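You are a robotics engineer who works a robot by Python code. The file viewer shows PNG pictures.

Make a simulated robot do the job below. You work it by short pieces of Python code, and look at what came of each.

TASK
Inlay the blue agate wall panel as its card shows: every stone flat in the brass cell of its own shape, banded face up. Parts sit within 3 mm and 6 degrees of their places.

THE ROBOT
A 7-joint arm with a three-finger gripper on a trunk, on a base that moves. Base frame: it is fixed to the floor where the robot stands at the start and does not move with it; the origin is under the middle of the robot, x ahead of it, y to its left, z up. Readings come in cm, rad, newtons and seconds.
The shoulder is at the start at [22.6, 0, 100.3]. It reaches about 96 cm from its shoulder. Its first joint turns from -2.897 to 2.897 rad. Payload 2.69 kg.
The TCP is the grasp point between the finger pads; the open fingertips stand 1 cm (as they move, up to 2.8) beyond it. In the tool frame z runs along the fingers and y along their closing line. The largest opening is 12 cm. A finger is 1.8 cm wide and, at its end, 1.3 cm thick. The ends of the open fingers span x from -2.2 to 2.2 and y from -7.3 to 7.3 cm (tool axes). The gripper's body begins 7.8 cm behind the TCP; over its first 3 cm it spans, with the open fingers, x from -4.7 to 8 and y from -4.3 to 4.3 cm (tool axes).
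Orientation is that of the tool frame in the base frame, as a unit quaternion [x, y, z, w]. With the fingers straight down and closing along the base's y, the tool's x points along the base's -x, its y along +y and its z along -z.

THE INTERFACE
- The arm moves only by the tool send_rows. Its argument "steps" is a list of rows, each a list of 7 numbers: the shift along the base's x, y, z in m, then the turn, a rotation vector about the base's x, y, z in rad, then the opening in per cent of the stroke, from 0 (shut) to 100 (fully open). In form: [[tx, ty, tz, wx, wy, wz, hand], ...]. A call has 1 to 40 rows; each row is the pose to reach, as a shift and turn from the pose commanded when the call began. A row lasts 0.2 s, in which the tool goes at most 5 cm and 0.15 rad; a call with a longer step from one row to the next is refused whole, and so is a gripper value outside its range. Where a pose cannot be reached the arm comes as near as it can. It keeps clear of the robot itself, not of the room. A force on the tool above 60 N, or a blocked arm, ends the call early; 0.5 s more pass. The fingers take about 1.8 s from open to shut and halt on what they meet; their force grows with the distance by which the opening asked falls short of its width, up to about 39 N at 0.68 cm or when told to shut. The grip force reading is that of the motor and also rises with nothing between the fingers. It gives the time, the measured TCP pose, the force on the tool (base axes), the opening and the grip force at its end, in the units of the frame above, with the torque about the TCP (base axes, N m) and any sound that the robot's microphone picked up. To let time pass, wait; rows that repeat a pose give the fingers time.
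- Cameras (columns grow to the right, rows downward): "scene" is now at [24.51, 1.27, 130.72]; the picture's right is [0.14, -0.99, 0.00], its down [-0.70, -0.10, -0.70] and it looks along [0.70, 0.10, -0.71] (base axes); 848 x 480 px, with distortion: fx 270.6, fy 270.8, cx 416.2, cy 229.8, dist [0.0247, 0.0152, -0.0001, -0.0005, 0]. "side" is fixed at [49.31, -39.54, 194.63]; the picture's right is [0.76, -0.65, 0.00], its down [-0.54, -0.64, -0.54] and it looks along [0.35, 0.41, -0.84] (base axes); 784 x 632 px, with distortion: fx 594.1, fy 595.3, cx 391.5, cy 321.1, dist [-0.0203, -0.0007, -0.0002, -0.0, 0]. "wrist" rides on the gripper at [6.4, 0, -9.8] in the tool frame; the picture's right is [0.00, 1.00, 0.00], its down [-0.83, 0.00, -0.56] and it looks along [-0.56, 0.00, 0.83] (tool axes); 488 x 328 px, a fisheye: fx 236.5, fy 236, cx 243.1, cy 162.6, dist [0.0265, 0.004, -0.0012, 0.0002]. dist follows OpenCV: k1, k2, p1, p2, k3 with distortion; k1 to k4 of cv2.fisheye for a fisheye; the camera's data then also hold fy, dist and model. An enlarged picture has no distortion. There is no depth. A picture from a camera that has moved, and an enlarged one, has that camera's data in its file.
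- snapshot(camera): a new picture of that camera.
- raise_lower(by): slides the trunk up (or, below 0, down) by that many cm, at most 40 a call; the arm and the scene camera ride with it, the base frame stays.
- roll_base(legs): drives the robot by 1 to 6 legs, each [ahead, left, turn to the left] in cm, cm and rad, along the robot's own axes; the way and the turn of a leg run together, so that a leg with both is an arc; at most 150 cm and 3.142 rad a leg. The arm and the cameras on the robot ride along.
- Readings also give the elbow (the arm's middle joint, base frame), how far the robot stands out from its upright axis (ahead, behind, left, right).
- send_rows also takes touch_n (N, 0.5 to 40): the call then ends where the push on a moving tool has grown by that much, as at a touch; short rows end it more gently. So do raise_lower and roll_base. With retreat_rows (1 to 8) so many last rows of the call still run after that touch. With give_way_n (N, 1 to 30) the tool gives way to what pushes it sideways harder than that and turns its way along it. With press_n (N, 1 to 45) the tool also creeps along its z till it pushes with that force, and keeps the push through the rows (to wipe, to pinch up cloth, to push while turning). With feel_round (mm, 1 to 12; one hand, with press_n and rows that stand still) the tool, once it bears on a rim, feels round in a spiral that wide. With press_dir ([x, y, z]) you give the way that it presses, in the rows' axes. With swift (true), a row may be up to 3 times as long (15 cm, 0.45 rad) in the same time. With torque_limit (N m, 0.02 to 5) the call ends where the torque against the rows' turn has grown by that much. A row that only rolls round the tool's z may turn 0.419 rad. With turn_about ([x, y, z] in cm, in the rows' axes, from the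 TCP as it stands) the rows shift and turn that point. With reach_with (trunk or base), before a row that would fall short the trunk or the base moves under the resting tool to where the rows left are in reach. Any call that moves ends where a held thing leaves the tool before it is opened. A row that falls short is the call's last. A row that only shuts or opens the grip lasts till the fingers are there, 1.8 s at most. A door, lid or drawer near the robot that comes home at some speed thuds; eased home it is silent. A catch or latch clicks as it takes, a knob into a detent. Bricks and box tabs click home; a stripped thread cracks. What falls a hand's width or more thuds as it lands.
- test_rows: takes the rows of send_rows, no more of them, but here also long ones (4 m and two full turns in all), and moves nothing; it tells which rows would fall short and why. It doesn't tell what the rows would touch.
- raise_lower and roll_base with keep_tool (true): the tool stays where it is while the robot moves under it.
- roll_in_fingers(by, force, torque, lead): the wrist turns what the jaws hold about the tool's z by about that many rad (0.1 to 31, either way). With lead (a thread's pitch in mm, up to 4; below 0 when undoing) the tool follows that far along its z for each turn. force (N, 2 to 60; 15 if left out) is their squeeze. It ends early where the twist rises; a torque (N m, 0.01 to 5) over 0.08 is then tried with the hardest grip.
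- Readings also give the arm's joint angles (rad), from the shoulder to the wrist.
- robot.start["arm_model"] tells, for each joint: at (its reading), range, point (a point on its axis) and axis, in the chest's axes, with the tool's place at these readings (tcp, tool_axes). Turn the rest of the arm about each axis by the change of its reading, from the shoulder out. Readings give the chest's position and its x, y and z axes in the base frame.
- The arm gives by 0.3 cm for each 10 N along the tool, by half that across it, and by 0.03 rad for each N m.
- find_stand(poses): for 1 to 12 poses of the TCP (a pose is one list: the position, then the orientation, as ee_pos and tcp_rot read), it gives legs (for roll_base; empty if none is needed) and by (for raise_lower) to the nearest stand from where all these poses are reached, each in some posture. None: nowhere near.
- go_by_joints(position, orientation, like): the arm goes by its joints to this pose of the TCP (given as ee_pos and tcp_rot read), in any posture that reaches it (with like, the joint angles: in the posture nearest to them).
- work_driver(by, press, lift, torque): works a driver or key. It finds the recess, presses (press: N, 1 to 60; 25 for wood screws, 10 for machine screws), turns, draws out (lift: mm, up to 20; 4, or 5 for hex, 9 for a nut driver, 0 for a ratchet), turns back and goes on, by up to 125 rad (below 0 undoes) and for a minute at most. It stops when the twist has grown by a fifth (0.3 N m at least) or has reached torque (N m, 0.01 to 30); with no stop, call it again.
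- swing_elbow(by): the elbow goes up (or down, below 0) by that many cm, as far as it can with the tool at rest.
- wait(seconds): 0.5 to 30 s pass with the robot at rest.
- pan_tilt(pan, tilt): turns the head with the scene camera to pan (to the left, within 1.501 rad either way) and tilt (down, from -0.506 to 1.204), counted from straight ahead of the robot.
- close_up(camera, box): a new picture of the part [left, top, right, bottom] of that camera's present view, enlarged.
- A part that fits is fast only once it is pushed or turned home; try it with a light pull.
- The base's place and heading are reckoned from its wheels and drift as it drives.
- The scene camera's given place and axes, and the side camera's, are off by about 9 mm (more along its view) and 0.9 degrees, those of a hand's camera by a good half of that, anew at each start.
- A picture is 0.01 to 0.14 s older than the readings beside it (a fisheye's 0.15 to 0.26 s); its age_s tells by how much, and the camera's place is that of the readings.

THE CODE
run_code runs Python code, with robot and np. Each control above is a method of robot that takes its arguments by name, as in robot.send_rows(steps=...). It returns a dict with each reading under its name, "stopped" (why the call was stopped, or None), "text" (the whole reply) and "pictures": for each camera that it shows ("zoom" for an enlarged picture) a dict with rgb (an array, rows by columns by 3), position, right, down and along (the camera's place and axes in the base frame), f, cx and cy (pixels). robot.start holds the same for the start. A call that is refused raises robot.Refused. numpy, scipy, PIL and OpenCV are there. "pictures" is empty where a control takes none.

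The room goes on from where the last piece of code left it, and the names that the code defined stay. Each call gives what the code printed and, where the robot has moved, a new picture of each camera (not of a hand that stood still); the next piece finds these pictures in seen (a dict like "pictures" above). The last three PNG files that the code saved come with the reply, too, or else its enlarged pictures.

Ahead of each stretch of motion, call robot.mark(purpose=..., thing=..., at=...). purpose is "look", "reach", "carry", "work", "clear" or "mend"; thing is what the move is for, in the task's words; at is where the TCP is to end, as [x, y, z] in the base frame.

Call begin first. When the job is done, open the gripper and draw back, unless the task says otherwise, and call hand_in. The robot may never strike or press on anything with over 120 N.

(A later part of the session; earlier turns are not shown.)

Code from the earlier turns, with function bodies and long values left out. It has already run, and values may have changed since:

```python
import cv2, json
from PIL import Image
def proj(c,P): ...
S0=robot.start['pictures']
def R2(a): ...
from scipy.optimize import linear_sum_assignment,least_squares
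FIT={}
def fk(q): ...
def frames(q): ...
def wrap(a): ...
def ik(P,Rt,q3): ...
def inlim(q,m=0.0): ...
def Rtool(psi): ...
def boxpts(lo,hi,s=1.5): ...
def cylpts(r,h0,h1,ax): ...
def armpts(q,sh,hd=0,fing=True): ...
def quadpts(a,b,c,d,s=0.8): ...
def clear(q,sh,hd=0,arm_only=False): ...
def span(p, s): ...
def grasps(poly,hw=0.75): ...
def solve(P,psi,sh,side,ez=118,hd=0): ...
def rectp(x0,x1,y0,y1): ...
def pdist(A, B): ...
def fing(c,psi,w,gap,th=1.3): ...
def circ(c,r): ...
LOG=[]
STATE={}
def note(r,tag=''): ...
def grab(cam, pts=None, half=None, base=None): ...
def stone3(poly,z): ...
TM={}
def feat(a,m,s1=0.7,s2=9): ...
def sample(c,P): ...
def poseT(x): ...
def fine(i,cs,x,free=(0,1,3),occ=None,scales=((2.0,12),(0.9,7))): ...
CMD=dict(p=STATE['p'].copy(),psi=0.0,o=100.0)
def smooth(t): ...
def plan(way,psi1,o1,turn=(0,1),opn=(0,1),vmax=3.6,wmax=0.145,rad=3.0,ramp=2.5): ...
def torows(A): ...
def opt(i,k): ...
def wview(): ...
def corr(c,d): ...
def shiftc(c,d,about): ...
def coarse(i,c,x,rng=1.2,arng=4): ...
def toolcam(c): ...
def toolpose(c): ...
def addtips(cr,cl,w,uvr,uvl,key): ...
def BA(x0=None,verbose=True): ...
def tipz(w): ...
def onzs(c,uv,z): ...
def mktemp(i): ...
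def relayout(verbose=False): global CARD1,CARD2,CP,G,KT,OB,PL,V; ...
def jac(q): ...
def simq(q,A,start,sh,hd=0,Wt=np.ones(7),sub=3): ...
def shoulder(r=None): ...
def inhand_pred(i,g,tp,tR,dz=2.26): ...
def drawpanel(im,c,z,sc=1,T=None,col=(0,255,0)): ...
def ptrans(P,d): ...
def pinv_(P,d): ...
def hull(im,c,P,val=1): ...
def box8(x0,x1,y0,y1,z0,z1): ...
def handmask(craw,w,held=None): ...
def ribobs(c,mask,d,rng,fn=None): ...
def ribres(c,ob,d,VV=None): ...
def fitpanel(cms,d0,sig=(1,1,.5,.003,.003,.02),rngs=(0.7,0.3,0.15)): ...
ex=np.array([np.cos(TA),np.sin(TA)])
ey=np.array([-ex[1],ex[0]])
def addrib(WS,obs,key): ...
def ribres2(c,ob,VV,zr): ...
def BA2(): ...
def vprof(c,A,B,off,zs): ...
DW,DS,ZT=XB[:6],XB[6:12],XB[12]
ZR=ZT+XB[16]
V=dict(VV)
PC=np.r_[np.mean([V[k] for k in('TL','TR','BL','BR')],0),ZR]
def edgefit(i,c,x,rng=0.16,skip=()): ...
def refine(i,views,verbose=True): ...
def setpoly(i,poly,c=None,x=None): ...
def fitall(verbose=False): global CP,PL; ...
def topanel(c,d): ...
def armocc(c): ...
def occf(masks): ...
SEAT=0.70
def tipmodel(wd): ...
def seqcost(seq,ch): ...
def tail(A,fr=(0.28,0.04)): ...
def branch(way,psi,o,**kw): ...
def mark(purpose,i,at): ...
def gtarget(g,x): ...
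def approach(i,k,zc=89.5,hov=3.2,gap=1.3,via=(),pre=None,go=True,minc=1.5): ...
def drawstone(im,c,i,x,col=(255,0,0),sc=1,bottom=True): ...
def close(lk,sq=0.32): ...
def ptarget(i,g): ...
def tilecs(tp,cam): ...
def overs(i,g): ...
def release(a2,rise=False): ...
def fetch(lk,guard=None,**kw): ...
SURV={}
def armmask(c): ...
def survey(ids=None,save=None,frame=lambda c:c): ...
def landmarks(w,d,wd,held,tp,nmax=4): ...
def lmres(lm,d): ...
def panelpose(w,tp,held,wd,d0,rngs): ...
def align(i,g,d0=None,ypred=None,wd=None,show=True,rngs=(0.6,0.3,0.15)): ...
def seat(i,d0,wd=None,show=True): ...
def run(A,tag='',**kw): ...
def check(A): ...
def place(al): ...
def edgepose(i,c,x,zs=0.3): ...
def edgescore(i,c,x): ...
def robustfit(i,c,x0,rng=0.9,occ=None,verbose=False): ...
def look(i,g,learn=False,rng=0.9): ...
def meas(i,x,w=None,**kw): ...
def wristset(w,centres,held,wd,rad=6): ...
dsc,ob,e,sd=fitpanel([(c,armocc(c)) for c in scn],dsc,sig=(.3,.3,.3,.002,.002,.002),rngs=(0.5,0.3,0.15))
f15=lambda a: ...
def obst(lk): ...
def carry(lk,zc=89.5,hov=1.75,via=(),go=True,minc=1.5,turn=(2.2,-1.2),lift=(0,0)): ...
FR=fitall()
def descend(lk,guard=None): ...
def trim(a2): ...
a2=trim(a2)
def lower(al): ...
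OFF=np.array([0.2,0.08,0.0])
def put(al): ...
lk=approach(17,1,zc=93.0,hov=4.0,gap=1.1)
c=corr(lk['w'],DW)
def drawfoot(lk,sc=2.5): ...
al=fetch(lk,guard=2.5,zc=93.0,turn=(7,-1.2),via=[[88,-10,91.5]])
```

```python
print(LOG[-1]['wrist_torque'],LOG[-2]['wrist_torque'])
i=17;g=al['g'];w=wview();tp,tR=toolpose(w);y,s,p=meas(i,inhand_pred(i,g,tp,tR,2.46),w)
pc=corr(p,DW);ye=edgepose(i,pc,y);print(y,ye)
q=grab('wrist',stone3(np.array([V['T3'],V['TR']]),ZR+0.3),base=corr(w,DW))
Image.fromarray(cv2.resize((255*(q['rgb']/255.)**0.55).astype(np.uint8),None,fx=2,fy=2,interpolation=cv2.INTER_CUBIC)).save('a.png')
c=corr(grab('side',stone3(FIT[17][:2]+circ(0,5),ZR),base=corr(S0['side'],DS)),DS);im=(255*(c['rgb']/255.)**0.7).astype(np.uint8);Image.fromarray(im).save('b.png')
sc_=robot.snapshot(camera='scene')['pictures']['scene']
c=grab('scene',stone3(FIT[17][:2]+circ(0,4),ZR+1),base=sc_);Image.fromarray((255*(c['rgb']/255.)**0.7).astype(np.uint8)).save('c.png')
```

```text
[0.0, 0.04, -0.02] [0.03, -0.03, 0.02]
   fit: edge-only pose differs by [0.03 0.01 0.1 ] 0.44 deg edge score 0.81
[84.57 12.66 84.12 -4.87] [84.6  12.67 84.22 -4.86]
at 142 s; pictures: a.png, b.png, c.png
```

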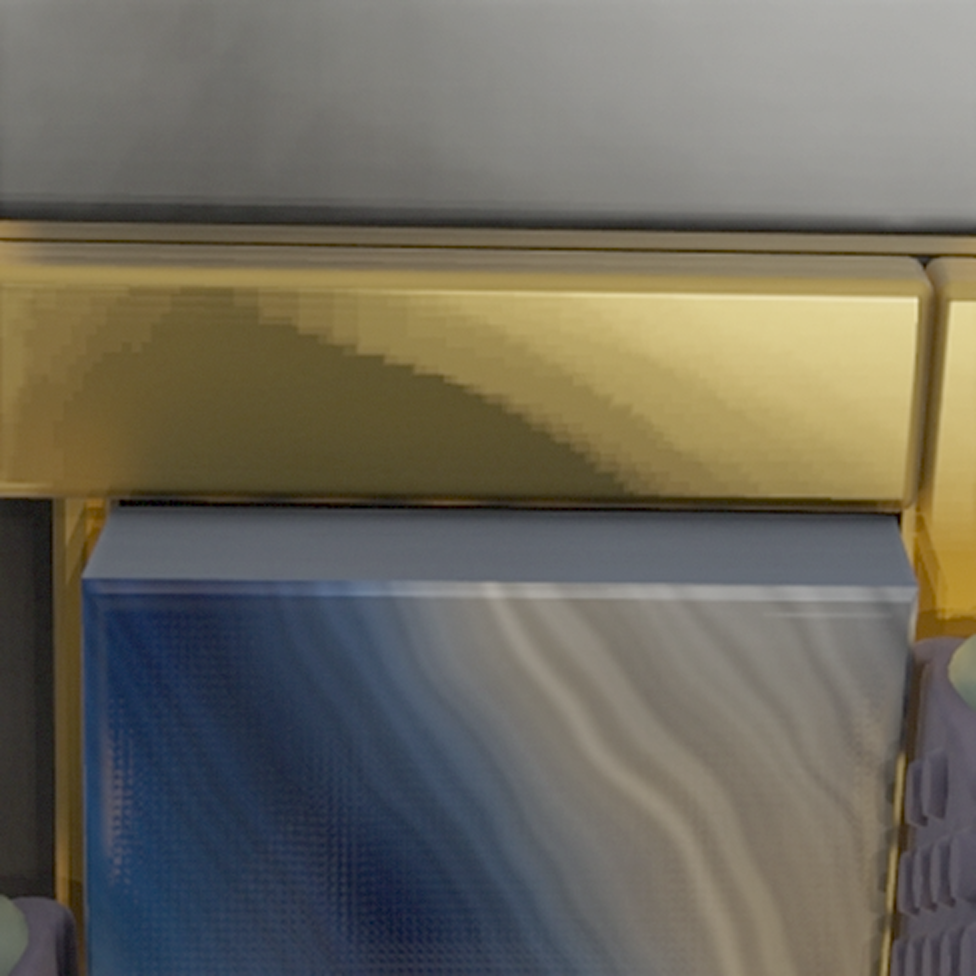

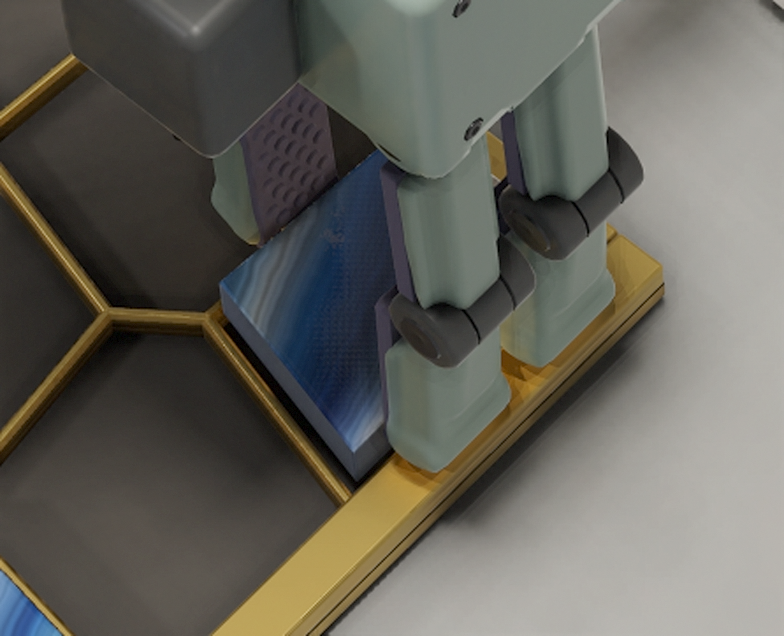

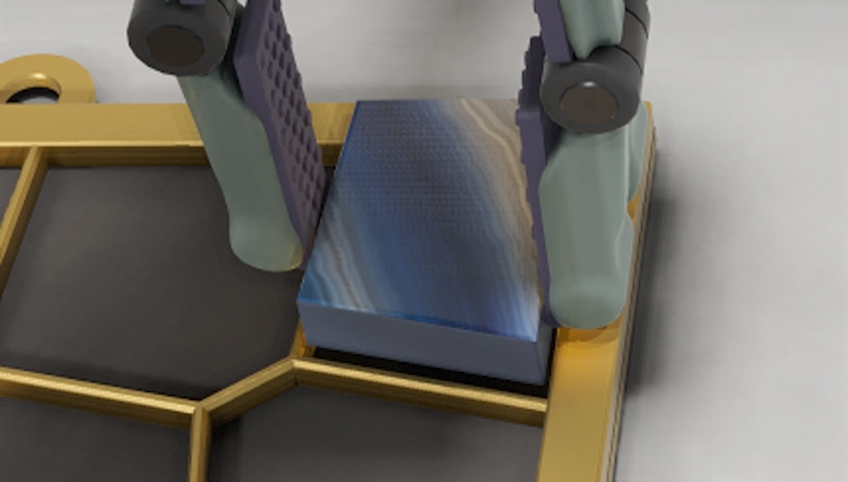

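```python
scn=[grab('scene',stone3(c_+circ(0,7),ZT+1),base=sc_) for c_ in(PC[:2]+7*ex-1*ey,PC[:2]-6*ex-3*ey)]
dsc,ob,e,sd=fitpanel([(c,armocc(c)) for c in scn],dsc,sig=(.3,.3,.3,.002,.002,.002),rngs=(0.5,0.3,0.15));print(dsc,len(e),e.std())
cS=topanel(grab('scene',stone3(FIT[17][:2]+circ(0,4),ZR+1),base=sc_),dsc)
cD=corr(grab('side',stone3(FIT[17][:2]+circ(0,5),ZR),base=corr(S0['side'],DS)),DS)
cW=topanel(pc,a2['d'] if a2['i']==17 else align(17,g,show=False)['d'])
x0=np.r_[FIT[17][:2],ZR+SEAT+0.45,FIT[17][2]]
def fingmask(c):
    m=np.zeros(c['rgb'].shape[:2],np.uint8);P,Rt=CMD['p']+OFF,Rtool(CMD['psi']);h=STATE['r']['grip_width']/2;tz=tipz(2*h)
    for b in(box8(-2.5,2.5,h-.2,h+2.2,-8,tz),box8(-1.2,1.2,-h-2.2,-h+.2,-8,tz),box8(-4.9,3.2,-4.5,4.5,-22,-6.5)): hull(m,c,b@Rt.T+P)
    return m
oc=occf([(cS,fingmask(cS)),(cD,fingmask(cD)),(cW,0*fingmask(cW))])
for nm,cs in(('scene+wrist',[cS,cW]),('scene+side',[cS,cD]),('all',[cS,cD,cW])):
    x,s=fine(17,cs,x0,free=(0,1,2,3),occ=oc);print(nm,x[:3]-[*FIT[17][:2],ZR+SEAT],np.degrees(wrap(x[3]-FIT[17][2])),s)
im=cv2.resize((255*(cS['rgb']/255.)**0.7).astype(np.uint8),None,fx=1.5,fy=1.5);drawstone(im,cS,17,x,sc=1.5);drawpanel(im,cS,ZR,1.5);Image.fromarray(im).save('c.png')
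zs=np.arange(0.7,-1.3,-0.04);cB=topanel(scn[1],dsc)
print('top bar inner face',[(round(float(z),2),int(v[0]),int(v[2])) for z,v in zip(zs,vprof(cS,V['TR']+R2(FR[4])@[0,4.5],V['TR']+R2(FR[4])@[0,8],0,ZR+zs))])
```

```text
[-0.28 -0.46  0.73 -0.   -0.   -0.01] 101 0.014035361264030549
   fit: edge-only pose differs by [0.03 0.   0.11] 0.40 deg edge score 0.81
   landmarks [9] rms 0.045 ribs 53
   stone s 0.81 in tool [-0.   -0.02  2.46] yaw -0.24 tilt [1.57 0.58] depth 0.34 edges +0.05 +0.04 +0.02 +0.02 +0.00 +0.17 +0.03 +0.02
   panel [ 0.04 -0.06  0.11] [ 0.15 -0.16 -0.1 ] n 61 rms 0.020 sd mm [0.29 0.26 0.32] => delta [ 0.01 -0.05 -0.43] yaw -0.22
scene+wrist [0.09 0.06 0.6 ] 0.7630549681488538 0.809835880960377
scene+side [0.12 0.03 0.5 ] 0.08771991644854535 0.8916114508065696
all [0.09 0.06 0.6 ] 0.9004590995811348 0.809263606921984
top bar inner face [(0.7, 87, 51), (0.66, 87, 52), (0.62, 87, 52), (0.58, 87, 51), (0.54, 87, 51), (0.5, 87, 51), (0.46, 86, 51), (0.42, 86, 51), (0.38, 87, 51), (0.34, 87, 51), (0.3, 86, 50), (0.26, 87, 50), (0.22, 96, 56), (0.18, 101, 61), (0.14, 86, 54), (0.1, 60, 40), (0.06, 47, 34), (0.02, 46, 35), (-0.02, 45, 35), (-0.06, 45, 35), (-0.1, 46, 35), (-0.14, 45, 35), (-0.18, 43, 34), (-0.22, 42, 34), (-0.26, 42, 34), (-0.3, 41, 33), (-0.34, 39, 33), (-0.38, 38, 35), (-0.42, 38, 37), (-0.46, 40, 39), (-0.5, 41, 40), (-0.54, 41, 40), (-0.58, 42, 41), (-0.62, 42, 41), (-0.66, 42, 41), (-0.7, 42, 41), (-0.74, 42, 41), (-0.78, 42, 41), (-0.82, 42, 41), (-0.86, 42, 41), (-0.9, 43, 41), (-0.94, 42, 41), (-0.98, 42, 41), (-1.02, 42, 41), (-1.06, 43, 41), (-1.1, 43, 41), (-1.14, 43, 41), (-1.18, 43, 41), (-1.22, 43, 41), (-1.26, 43, 41)]
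at 142 s; pictures: c.png
```

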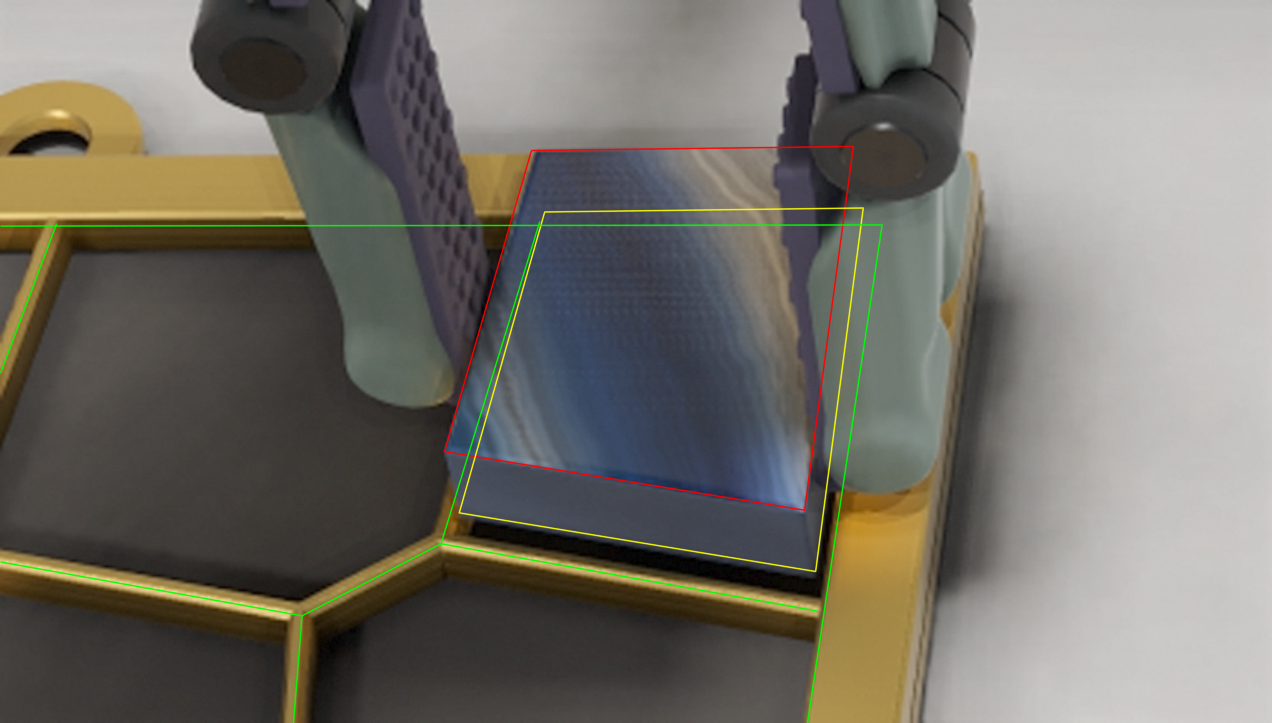

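```python
SCD=dsc.copy();WORLD=np.zeros(6)   # WORLD: panel model -> present odometry frame
def tomodel(P): return pinv_(np.atleast_2d(P),WORLD)
def fingmask(c):
    m=np.zeros(c['rgb'].shape[:2],np.uint8);P,Rt=CMD['p']+OFF,Rtool(CMD['psi']);h=STATE['r']['grip_width']/2;tz=tipz(2*h)
    for b in(box8(-2.5,2.5,h-.2,h+1.7,-1,tz),box8(-2.5,2.5,min(h,2)-.2,h+2.2,-8,-1),box8(-1.2,1.2,-h-1.7,-h+.2,-1,tz),box8(-1.2,1.2,-h-2.2,-min(h,2)+.2,-8,-1),box8(-3.2,3.2,-4.5,4.5,-22,-6.8),box8(-5,-3,-2,2,-14,-7.8),box8(3,8.6,-1.7,1.7,-13,-7.8)): hull(m,c,tomodel(b@Rt.T+P))
    return m
def armmask(c):
    m=fingmask(c);sh,hd=shoulder()
    for p_ in armpts(np.array(STATE['r']['joint angles']),sh,hd)[:5]:
        p_=tomodel(p_);p_=p_[(p_-c['position'])@c['along']>1]
        if len(p_)>3: hull(m,c,p_)
    return cv2.dilate(m,np.ones((7,7),np.uint8))
def visfrac(c,m,i,x):
    R,t=poseT(x);P=(TM[i]['Pl']@R.T+t)[::4,::4];ins=TM[i]['d'][::4,::4]>0.1;return 1-occf([(c,m)])(c,P)[ins].mean()
def scenepose(held=None,near=None):
    global SCD
    base=robot.snapshot(camera='scene')['pictures']['scene'];bm=topanel(base,SCD);m0=armmask(bm);lm=[];cms=[]
    def hm(c):
        m=armmask(c)
        if held is not None: R,t=poseT(held[1]);hull(m,c,np.vstack([stone3(TM[held[0]]['poly']*1.08,z) for z in(0,-1.2)])@R.T+t)
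        return m
    m0=hm(bm);near=PC[:2] if near is None else near
    js=sorted([j for j in SURV if visfrac(bm,m0,j,SURV[j])>0.7 and (held is None or j!=held[0])],key=lambda j:np.linalg.norm(SURV[j][:2]-near))[:5]
    for j in js:
        q=grab('scene',ptrans(stone3(SURV[j][:2]+circ(0,5),ZR+.7),SCD),base=base);c=topanel(q,SCD);m=hm(c)
        x=coarse(j,c,SURV[j],rng=0.8,arng=0);x,s=fine(j,c,x,occ=occf([(c,m)]));cms.append((q,m))
        if s>0.8:
            R,t=poseT(x);Rm,tm=poseT(SURV[j]);pl=stone3(TM[j]['poly'][:3]*0.6,0);lm.append((j,q,proj(c,pl@R.T+t),pl@Rm.T+tm,s))
    if len(lm)<2: return None
    d0=SCD.copy();sig=np.array([.5,.5,.5,.003,.003,.01]);d=least_squares(lambda d:np.r_[lmres(lm,d)/0.02,(d-d0)/sig],d0,loss='soft_l1').x
    SCD=d;return base,np.sqrt(np.mean(lmres(lm,d)**2)),len(lm)
def tricheck(a):
    i=a['i'];x0=np.r_[FIT[i][:2]-a['dl'][:2],ZR+SEAT-a['dl'][2],FIT[i][2]-a['da']];cs=[];nm=[]
    c=corr(grab('side',stone3(x0[:2]+circ(0,5),x0[2]),base=corr(S0['side'],DS)),DS);m=armmask(c);v=visfrac(c,m,i,x0)
    if v>0.3: cs.append((c,m));nm.append('side %.1f'%v)
    sp=scenepose((i,x0),x0[:2])
    if sp:
        c=topanel(grab('scene',ptrans(stone3(x0[:2]+circ(0,4),x0[2]),SCD),base=sp[0]),SCD);m=armmask(c);v=visfrac(c,m,i,x0)
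        if v>0.3: cs.append((c,m));nm.append('scene %.1f (rms %.3f n%d)'%(v,*sp[1:]))
    cw=topanel(corr(a['p'],DW),a['d']);obs=[];nm2=[]
    for (c,m),n_ in zip(cs+[(cw,np.zeros(cw['rgb'].shape[:2],np.uint8))],nm+['wrist']):
        x,s=fine(i,c,x0,occ=occf([(c,m)]),scales=((1.3,8),(0.9,7)));print('      %s s %.2f at this height:'%(n_,s),FIT[i][:2]-x[:2],'%.2f'%np.degrees(wrap(FIT[i][2]-x[3])))
        if s>0.72: obs.append((c,x,0.03 if n_!='wrist' else 0.04))
    if len(obs)<2: return a
    def res(y):
        r=[]
        for c,x,sg in obs: dv=x[:3]-c['position'];r+=list((x[:2]+dv[:2]/dv[2]*(y[2]-x[2])-y[:2])/sg)
        return np.r_[r,(y[2]-x0[2])/0.08]
    y=least_squares(res,x0[:3]).x;b=dict(a);b['dl']=np.r_[FIT[i][:2],ZR+SEAT]-y;b['depth']=a['depth']+(y[2]-x0[2])*0.5
    b['da']=np.mean([wrap(FIT[i][2]-x[3]) for c,x,sg in obs]+[a['da']])
    print('   combined delta',b['dl'],'yaw %.2f'%np.degrees(b['da']));return b
mark('carry',17,CMD['p']+[-0.11,-0.04,-0.35])
e=CMD['p']+[-0.11,-0.04,-0.35]
r=run(np.array([[*(e+[0,0,h]),CMD['psi'],CMD['o']] for h in(0.35,0.2,0.06,0.01,0)]),'reseat17',touch_n=3.5)
if r['stopped']: CMD['p'][:2]=e[:2]
a2=align(17,g);a2=tricheck(a2)
```

```text
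reseat17 (5 rows) t 142.7 p [84.38, 12.62, 86.26] psi -171.28 tilt [0.33 0.14] w 3.8 gf 14.9 F [-0.3, -0.6, -0.6] stop None
   q [-1.36, 1.84, 1.534, 1.838, 1.307, 1.531, -0.632] elbow [50.7, 26.09, 110.24] chest [30.1, -6.96, 100.45]
   fit: edge-only pose differs by [0.05 0.01 0.13] 0.28 deg edge score 0.67
   landmarks [9] rms 0.044 ribs 55
   stone s 0.80 in tool [-0.   -0.01  2.45] yaw -0.26 tilt [1.82 0.18] depth 0.34 edges +0.05 +0.04 +0.02 +0.02 +0.00 +0.17 +0.04 +0.02
   panel [-0.03 -0.02  0.03] [ 0.13 -0.   -0.03] n 63 rms 0.020 sd mm [0.28 0.25 0.28] => delta [ 0.04  0.03 -0.18] yaw -0.31
      scene 0.7 (rms 0.006 n5) s 0.88 at this height: [-0.08  0.08] -0.10
      wrist s 0.80 at this height: [0.03 0.02] -0.34
   combined delta [-0.02  0.07 -0.23] yaw -0.25
at 143 s; pictures: scene, wrist, side, a.png
```

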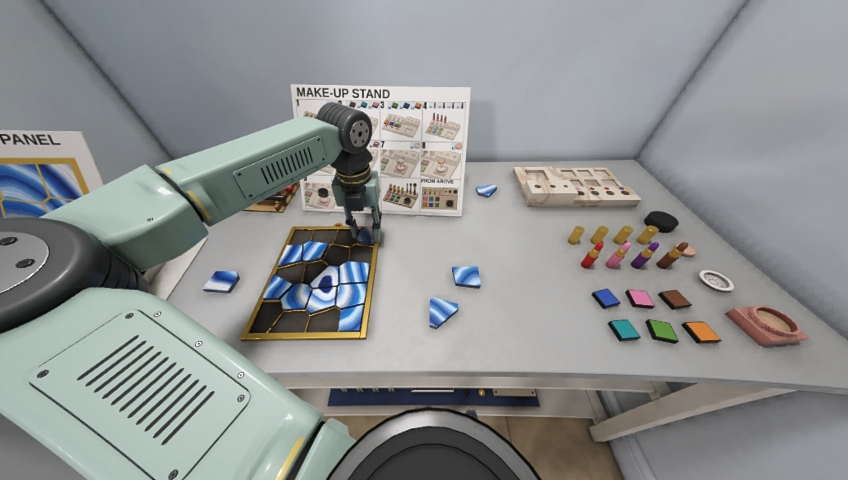

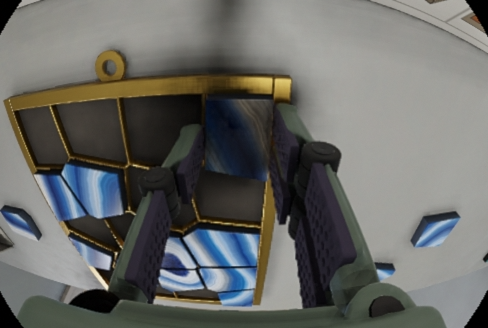

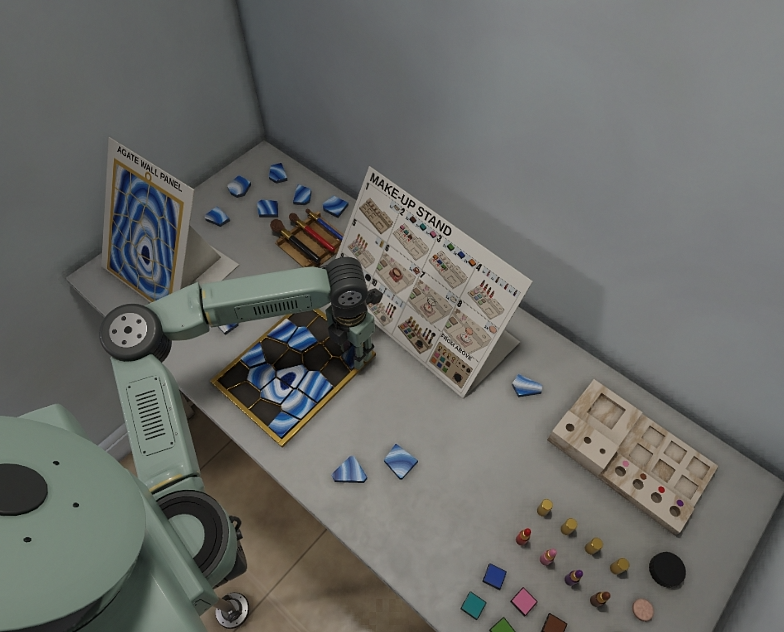

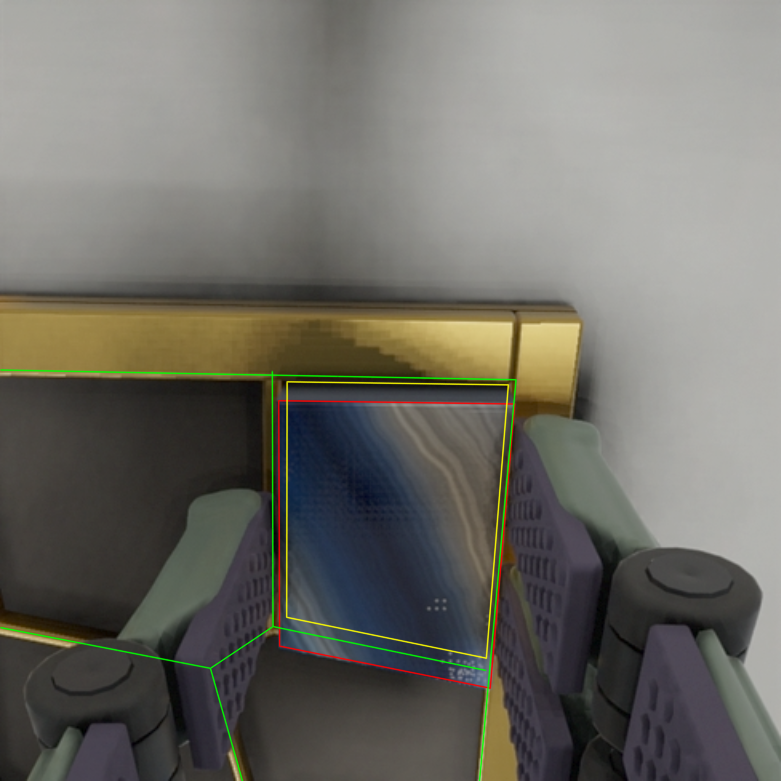

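```python
a2['up']=0.15;release(a2)
lk=approach(11,2)
survey()
al=tricheck(fetch(lk))
```

```text
release17 (1 rows) t 143.3 p [84.38, 12.62, 86.27] psi -171.28 tilt [0.33 0.14] w 4.56 gf 0.0 F [0.1, 0.6, 0.5] stop None
   q [-1.36, 1.838, 1.534, 1.838, 1.307, 1.531, -0.632] elbow [50.7, 26.09, 110.24] chest [30.1, -6.96, 100.46]
   pred q [-1.08  1.99  1.42  2.21  1.14  1.43 -1.25] elbow [ 58.61  20.13 115.73] min card 7.8 wall 25.5 limits [1.5  0.17 1.06 0.35 1.59 0.44 1.75] | every row is in reach
approach11 (11 rows) t 146.3 p [76.73, -10.96, 88.72] psi -173.35 tilt [-0.01  0.23] w 6.65 gf 0.1 F [-1.2, 1.0, 0.0] stop None
   q [-1.051, 1.868, 1.365, 2.204, 1.213, 1.559, -1.299] elbow [60.1, 20.71, 111.61] chest [30.07, -6.96, 100.44]
   fit: edge-only pose differs by [ 0.02 -0.01  0.07] -0.07 deg edge score 0.78
   look 11 s 0.94 moved [-0.21  0.11  0.01] 0.11 delta [-0.11  0.06 -3.28] in tool [-0.1  -0.06  3.28] yaw -0.19
   survey 19:(-0.05 -0.06 +0.5 s0.99) 13:(-0.02 -0.02 +0.1 s0.99) 18:(-0.04 +0.06 +0.1 s0.98) 15:(+0.01 -0.02 +0.4 s0.99)
down11 (5 rows) t 147.4 p [76.66, -10.95, 85.52] psi -173.35 tilt [-0.13  0.22] w 6.65 gf 0.0 F [0.8, 0.4, -0.2] stop None
   q [-1.049, 1.836, 1.442, 2.236, 1.283, 1.51, -1.312] elbow [60.34, 20.97, 110.47] chest [30.07, -6.96, 100.44]
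   fit: edge-only pose differs by [-0.01  0.    0.01] 0.01 deg edge score 0.75
   look 11 s 0.93 moved [ 0.18 -0.21 -0.19] -0.01 delta [-0.01 -0.04 -0.15] in tool [-0.01  0.03  0.15] yaw -0.18
close11 (w 5.35) (2 rows) t 148.6 p [76.59, -11.0, 85.26] psi -173.69 tilt [-0.13  0.22] w 5.36 gf 14.9 F [0.0, -0.1, 0.2] stop None
   q [-1.049, 1.834, 1.443, 2.239, 1.286, 1.51, -1.307] elbow [60.71, 21.12, 110.32] chest [30.07, -6.96, 100.44]
   pred q [-1.45  1.72  1.43  1.67  1.41  1.7  -0.32] elbow [ 47.73  27.94 106.22] min card 7.8 wall 25.0 limits [1.41 0.3  1.13 0.32 1.45 0.29 1.69] | every row is in reach
carry11 (15 rows) t 151.9 p [83.36, 23.09, 87.89] psi -175.07 tilt [-0.01  0.34] w 5.36 gf 14.6 F [0.1, -0.1, -0.1] stop None
   q [-1.45, 1.723, 1.436, 1.665, 1.412, 1.691, -0.321] elbow [47.77, 28.14, 106.55] chest [30.1, -7.02, 100.66]
   fit: edge-only pose differs by [0.   0.01 0.05] 0.31 deg edge score 0.82
   landmarks [9] rms 0.015 ribs 42
   stone s 0.90 in tool [ 0.11 -0.03  2.27] yaw -0.27 tilt [-0.51  0.88] depth 0.44 edges +0.03 +0.03 +0.05 +0.01 -0.01 -0.01 -0.02 +0.03 +0.02
   panel [-0.23 -0.01 -0.2 ] [ 0.48 -0.21  0.07] n 50 rms 0.015 sd mm [0.37 0.08 0.27] => delta [-0.23 -0.16 -2.02] yaw -0.19
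      scene 0.6 (rms 0.005 n5) s 0.91 at this height: [-0.13 -0.09] -0.11
      wrist s 0.89 at this height: [-0.23 -0.17] -0.15
   combined delta [-0.19 -0.14 -1.96] yaw -0.15
at 152 s; pictures: scene, wrist, side, l.png, a.png
```

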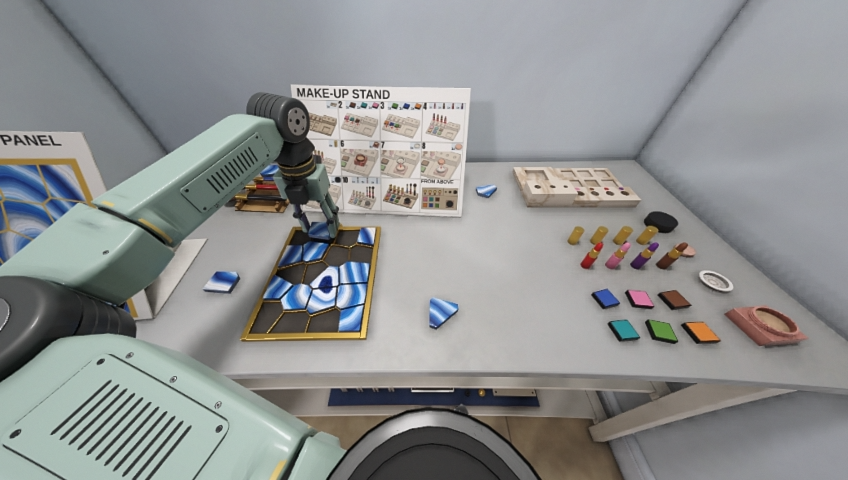

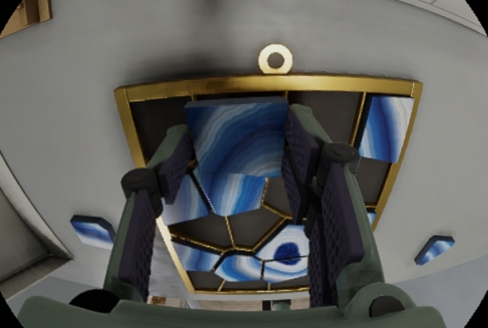

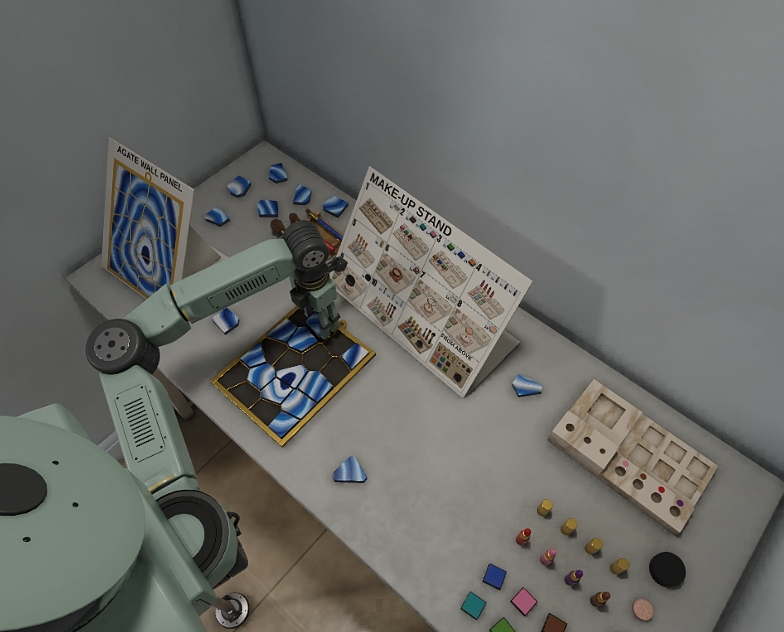

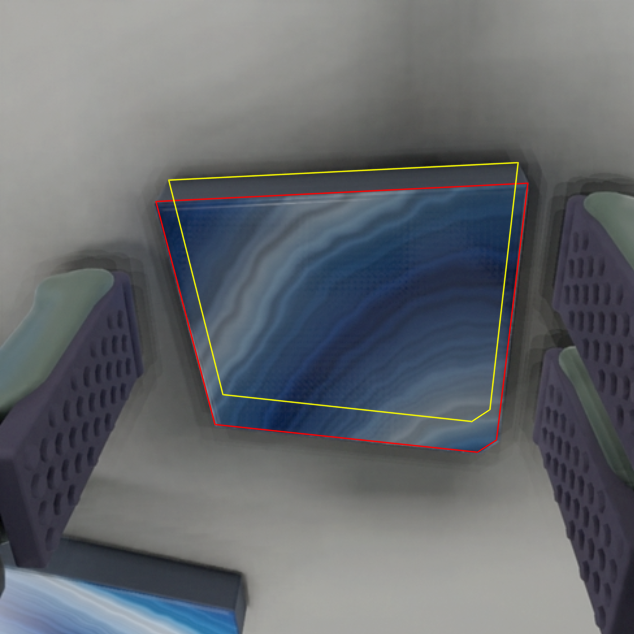

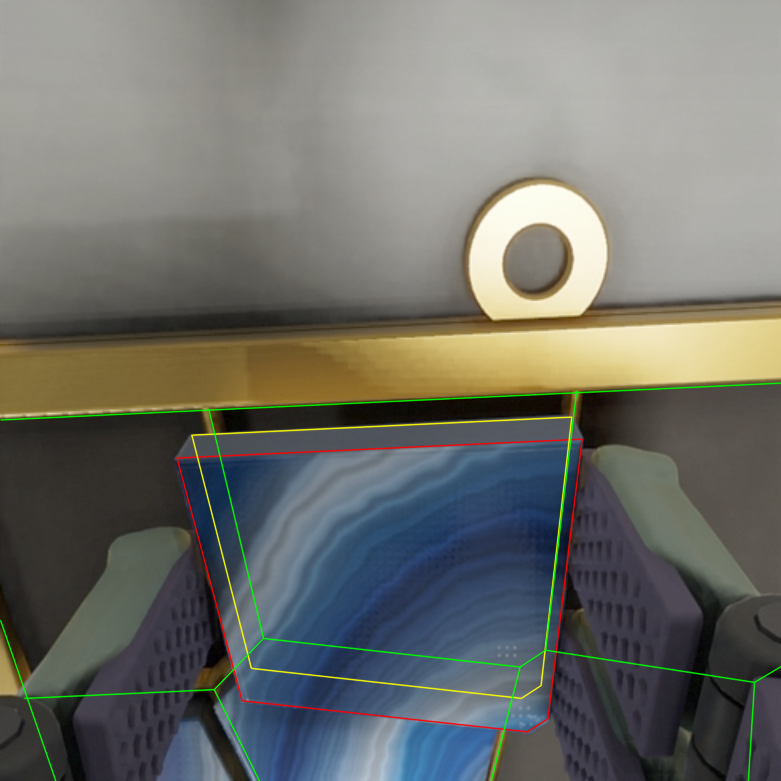

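```python
def put(al):
    a2=lower(al);b=tricheck(a2);b['up']=a2['up'];b['ov']=a2['ov']
    if np.abs(b['dl'][:2]).max()>0.085 and -b['dl'][2]>0.33 or abs(b['da'])>0.016:
        e=CMD['p']+[*b['dl'][:2],0];A=np.array([[*(CMD['p']+(e-CMD['p'])*f),CMD['psi']+b['da']*f,CMD['o']] for f in(0.85,0.98,1)])
        run(A,'trim');b=tricheck(align(b['i'],b['g'],b['d'],rngs=(0.5,0.15)));b['up']=a2['up'];b['ov']=a2['ov']
    STATE['a2']=b
    return release(b,rise=bool(b['ov']))
se=put(al)
lk=approach(7,0)
survey()
```

```text
fingers over [] stop 0.19 above the seat
lower11 (8 rows) t 153.7 p [83.06, 22.92, 86.12] psi -175.53 tilt [-0.02  0.46] w 5.36 gf 15.2 F [-0.2, 0.4, -0.9] stop None
   q [-1.459, 1.7, 1.459, 1.689, 1.435, 1.669, -0.321] elbow [47.36, 27.95, 105.61] chest [30.1, -7.02, 100.66]
   fit: edge-only pose differs by [0.06 0.03 0.14] 0.25 deg edge score 0.64
   landmarks [9] rms 0.011 ribs 30
   stone s 0.89 in tool [ 0.11 -0.03  2.27] yaw -0.24 tilt [-0.53  0.78] depth 0.45 edges +0.04 +0.04 +0.05 +0.00 +0.00 +0.13 +0.17 +0.02 +0.06
   panel [-0.06 -0.07  0.04] [ 0.59 -0.32 -0.03] n 38 rms 0.027 sd mm [0.35 0.09 0.24] => delta [-0.02 -0.01 -0.14] yaw 0.31
      scene 0.6 (rms 0.006 n5) s 0.92 at this height: [-0.04 -0.03] 0.31
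      wrist s 0.89 at this height: [-0.02 -0.01] 0.36
   combined delta [-0.03 -0.02 -0.15] yaw 0.33
release11 (1 rows) t 154.3 p [83.06, 22.92, 86.12] psi -175.53 tilt [-0.02  0.46] w 6.2 gf 0.1 F [-0.3, 0.0, 0.7] stop None
   q [-1.459, 1.7, 1.459, 1.689, 1.435, 1.669, -0.321] elbow [47.36, 27.95, 105.61] chest [30.1, -7.02, 100.67]
   pred q [-1.84  1.69  1.39  1.62  1.44  1.74  0.14] elbow [ 34.05  28.32 105.62] min card 3.5 wall 25.2 limits [1.03 0.43 1.13 0.88 1.42 0.25 2.68] | every row is in reach
approach7 (10 rows) t 156.6 p [68.21, 38.93, 88.86] psi -176.33 tilt [-0.12  0.11] w 6.4 gf 0.1 F [0.1, 0.3, -0.9] stop None
   q [-1.838, 1.724, 1.422, 1.611, 1.412, 1.712, 0.143] elbow [34.26, 28.14, 106.62] chest [30.1, -7.03, 100.7]
   fit: edge-only pose differs by [ 0.01 -0.01  0.07] -0.39 deg edge score 0.90
   look 7 s 0.90 moved [-0.06 -0.09  0.07] 0.06 delta [-0.02 -0.12 -3.25] in tool [-0.03  0.12  3.25] yaw -0.14
   survey 19:(-0.05 -0.06 +0.5 s0.98) 10:(+0.08 +0.03 -0.3 s0.99) 8:(-0.02 +0.11 +0.1 s1.00) 13:(-0.03 -0.02 +0.1 s0.99) 9:(+0.08 +0.06 +0.3 s0.99) 6:(-0.04 +0.01 -0.2 s0.99) 16:(-0.01 +0.01 -0.3 s0.98) 18:(-0.04 +0.06 +0.1 s0.98) 15:(+0.01 -0.02 +0.4 s1.00) 17:(+0.10 -0.03 +0.4 s0.99) 11:(+0.04 -0.00 -0.9 s0.97)
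at 157 s; pictures: scene, wrist, side, a.png, l.png
```

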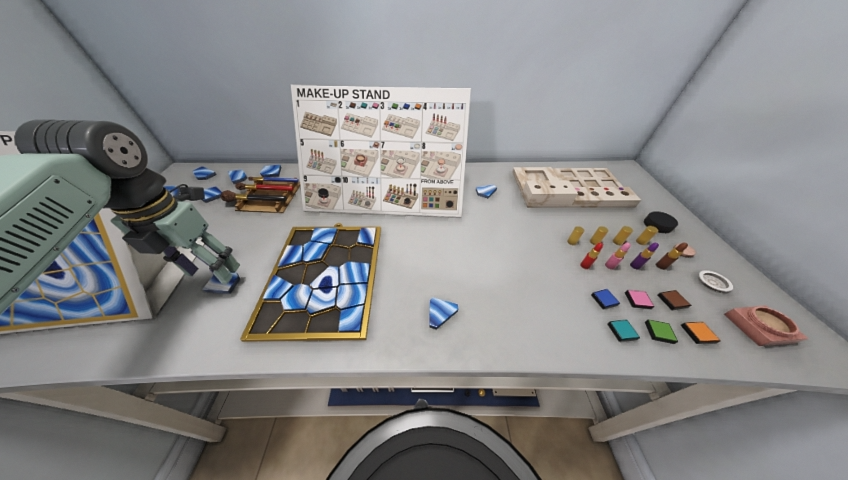

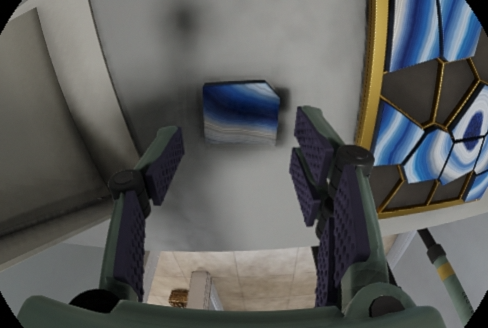

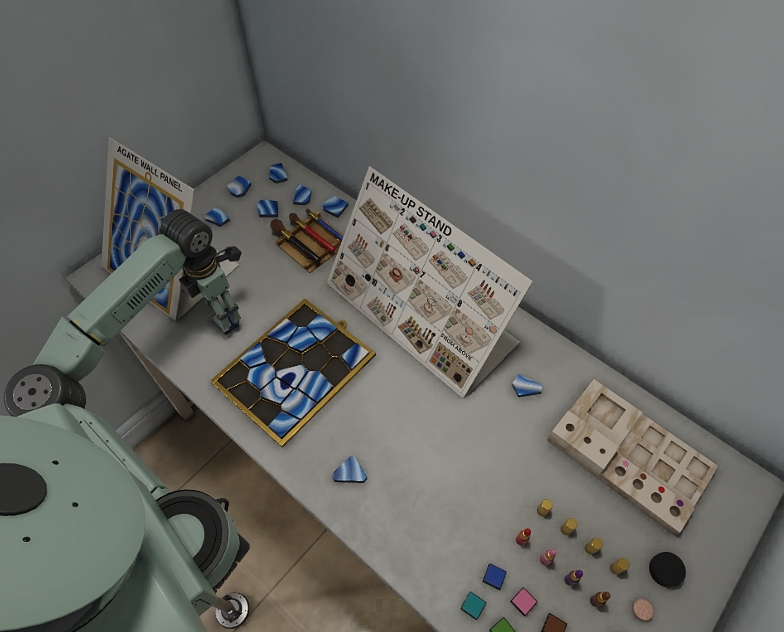

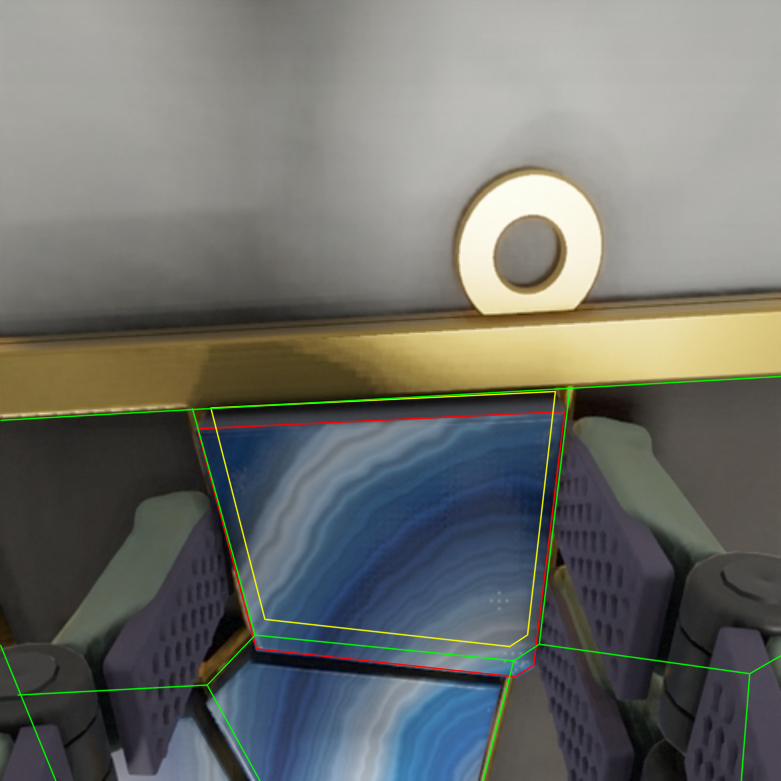

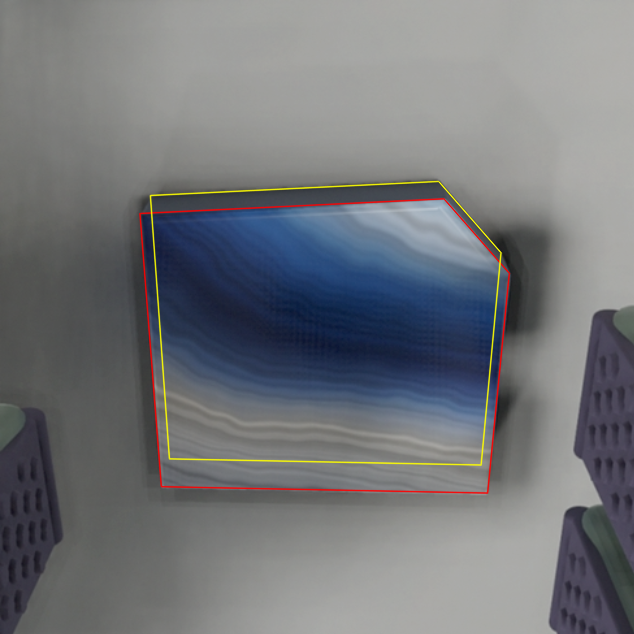

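```python
def close(lk,sq=0.32):
    i,g=lk['i'],lk['g'];dl=lk['dl']+[0,0,0.05];d=lk['tR'].T@dl;assert lk['s']>0.72 and np.abs(d[:2]).max()<0.35 and abs(d[2])<0.4,d
    o=(g['w']-sq)/12*100
    if abs(d[2])>0.1 or np.abs(d[:2]).max()>0.2:
        e=CMD['p']+dl;A=np.array([[*e,CMD['psi']+lk['da'],CMD['o']],[*e,CMD['psi']+lk['da'],o]])
    else: A=np.array([[*CMD['p'],CMD['psi'],o]])
    r=run(A,'close%d (w %.2f)'%(i,g['w']));return r
GD=0.34
al=tricheck(fetch(lk,turn=(4,-1.2)))
```

```text
down7 (5 rows) t 157.8 p [68.13, 38.67, 85.35] psi -176.33 tilt [-0.12  0.11] w 6.4 gf 0.0 F [-0.1, 0.9, -0.1] stop None
   q [-1.848, 1.684, 1.466, 1.642, 1.452, 1.669, 0.131] elbow [33.49, 28.62, 104.97] chest [30.1, -7.02, 100.7]
   fit: edge-only pose differs by [-0.01  0.01 -0.04] -0.33 deg edge score 0.85
   look 7 s 0.87 moved [-0.01 -0.03  0.07] -0.04 delta [ 0.01  0.03 -0.08] in tool [ 0.02 -0.03  0.08] yaw -0.13
close7 (w 5.20) (1 rows) t 158.9 p [68.14, 38.66, 85.36] psi -176.68 tilt [0.34 0.12] w 5.14 gf 15.0 F [-1.2, 1.1, -0.5] stop None
   q [-1.852, 1.682, 1.463, 1.648, 1.452, 1.663, 0.131] elbow [33.51, 28.36, 104.95] chest [30.1, -7.02, 100.7]
   pred q [-1.49  1.68  1.41  1.57  1.46  1.73  1.32] elbow [ 46.37  28.34 105.21] min card 3.6 wall 28.8 limits [1.01 0.43 1.1  0.92 1.4  0.26 1.67] | every row is in reach
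carry7 (16 rows) t 162.4 p [82.06, 28.41, 87.86] psi 99.01 tilt [0.16 0.01] w 5.14 gf 14.4 F [0.8, -0.3, -1.5] stop None
   q [-1.491, 1.688, 1.415, 1.564, 1.452, 1.723, 1.321] elbow [46.64, 28.13, 105.61] chest [30.1, -7.02, 100.7]
   fit: edge-only pose differs by [-0.04  0.01  0.03] 0.45 deg edge score 0.74
   landmarks [11, 9, 10, 16] rms 0.022 ribs 52
   stone s 0.79 in tool [ 0.03 -0.02  2.36] yaw -0.11 tilt [ 0.7  -0.12] depth 0.37 edges -0.01 +0.13 +0.00 +0.00 -0.10 -0.02 -0.03 +0.04 +0.04
   panel [ 0.07 -0.14  0.1 ] [-0.15  0.07  0.  ] n 84 rms 0.023 sd mm [0.1  0.05 0.15] => delta [-0.04 -0.1  -1.92] yaw -0.01
      side 0.5 s 0.88 at this height: [-0.1   0.01] -0.18
      wrist s 0.79 at this height: [-0.04 -0.1 ] -0.07
   combined delta [-0.07 -0.02 -1.93] yaw -0.09
at 162 s; pictures: scene, wrist, side, l.png, a.png
```

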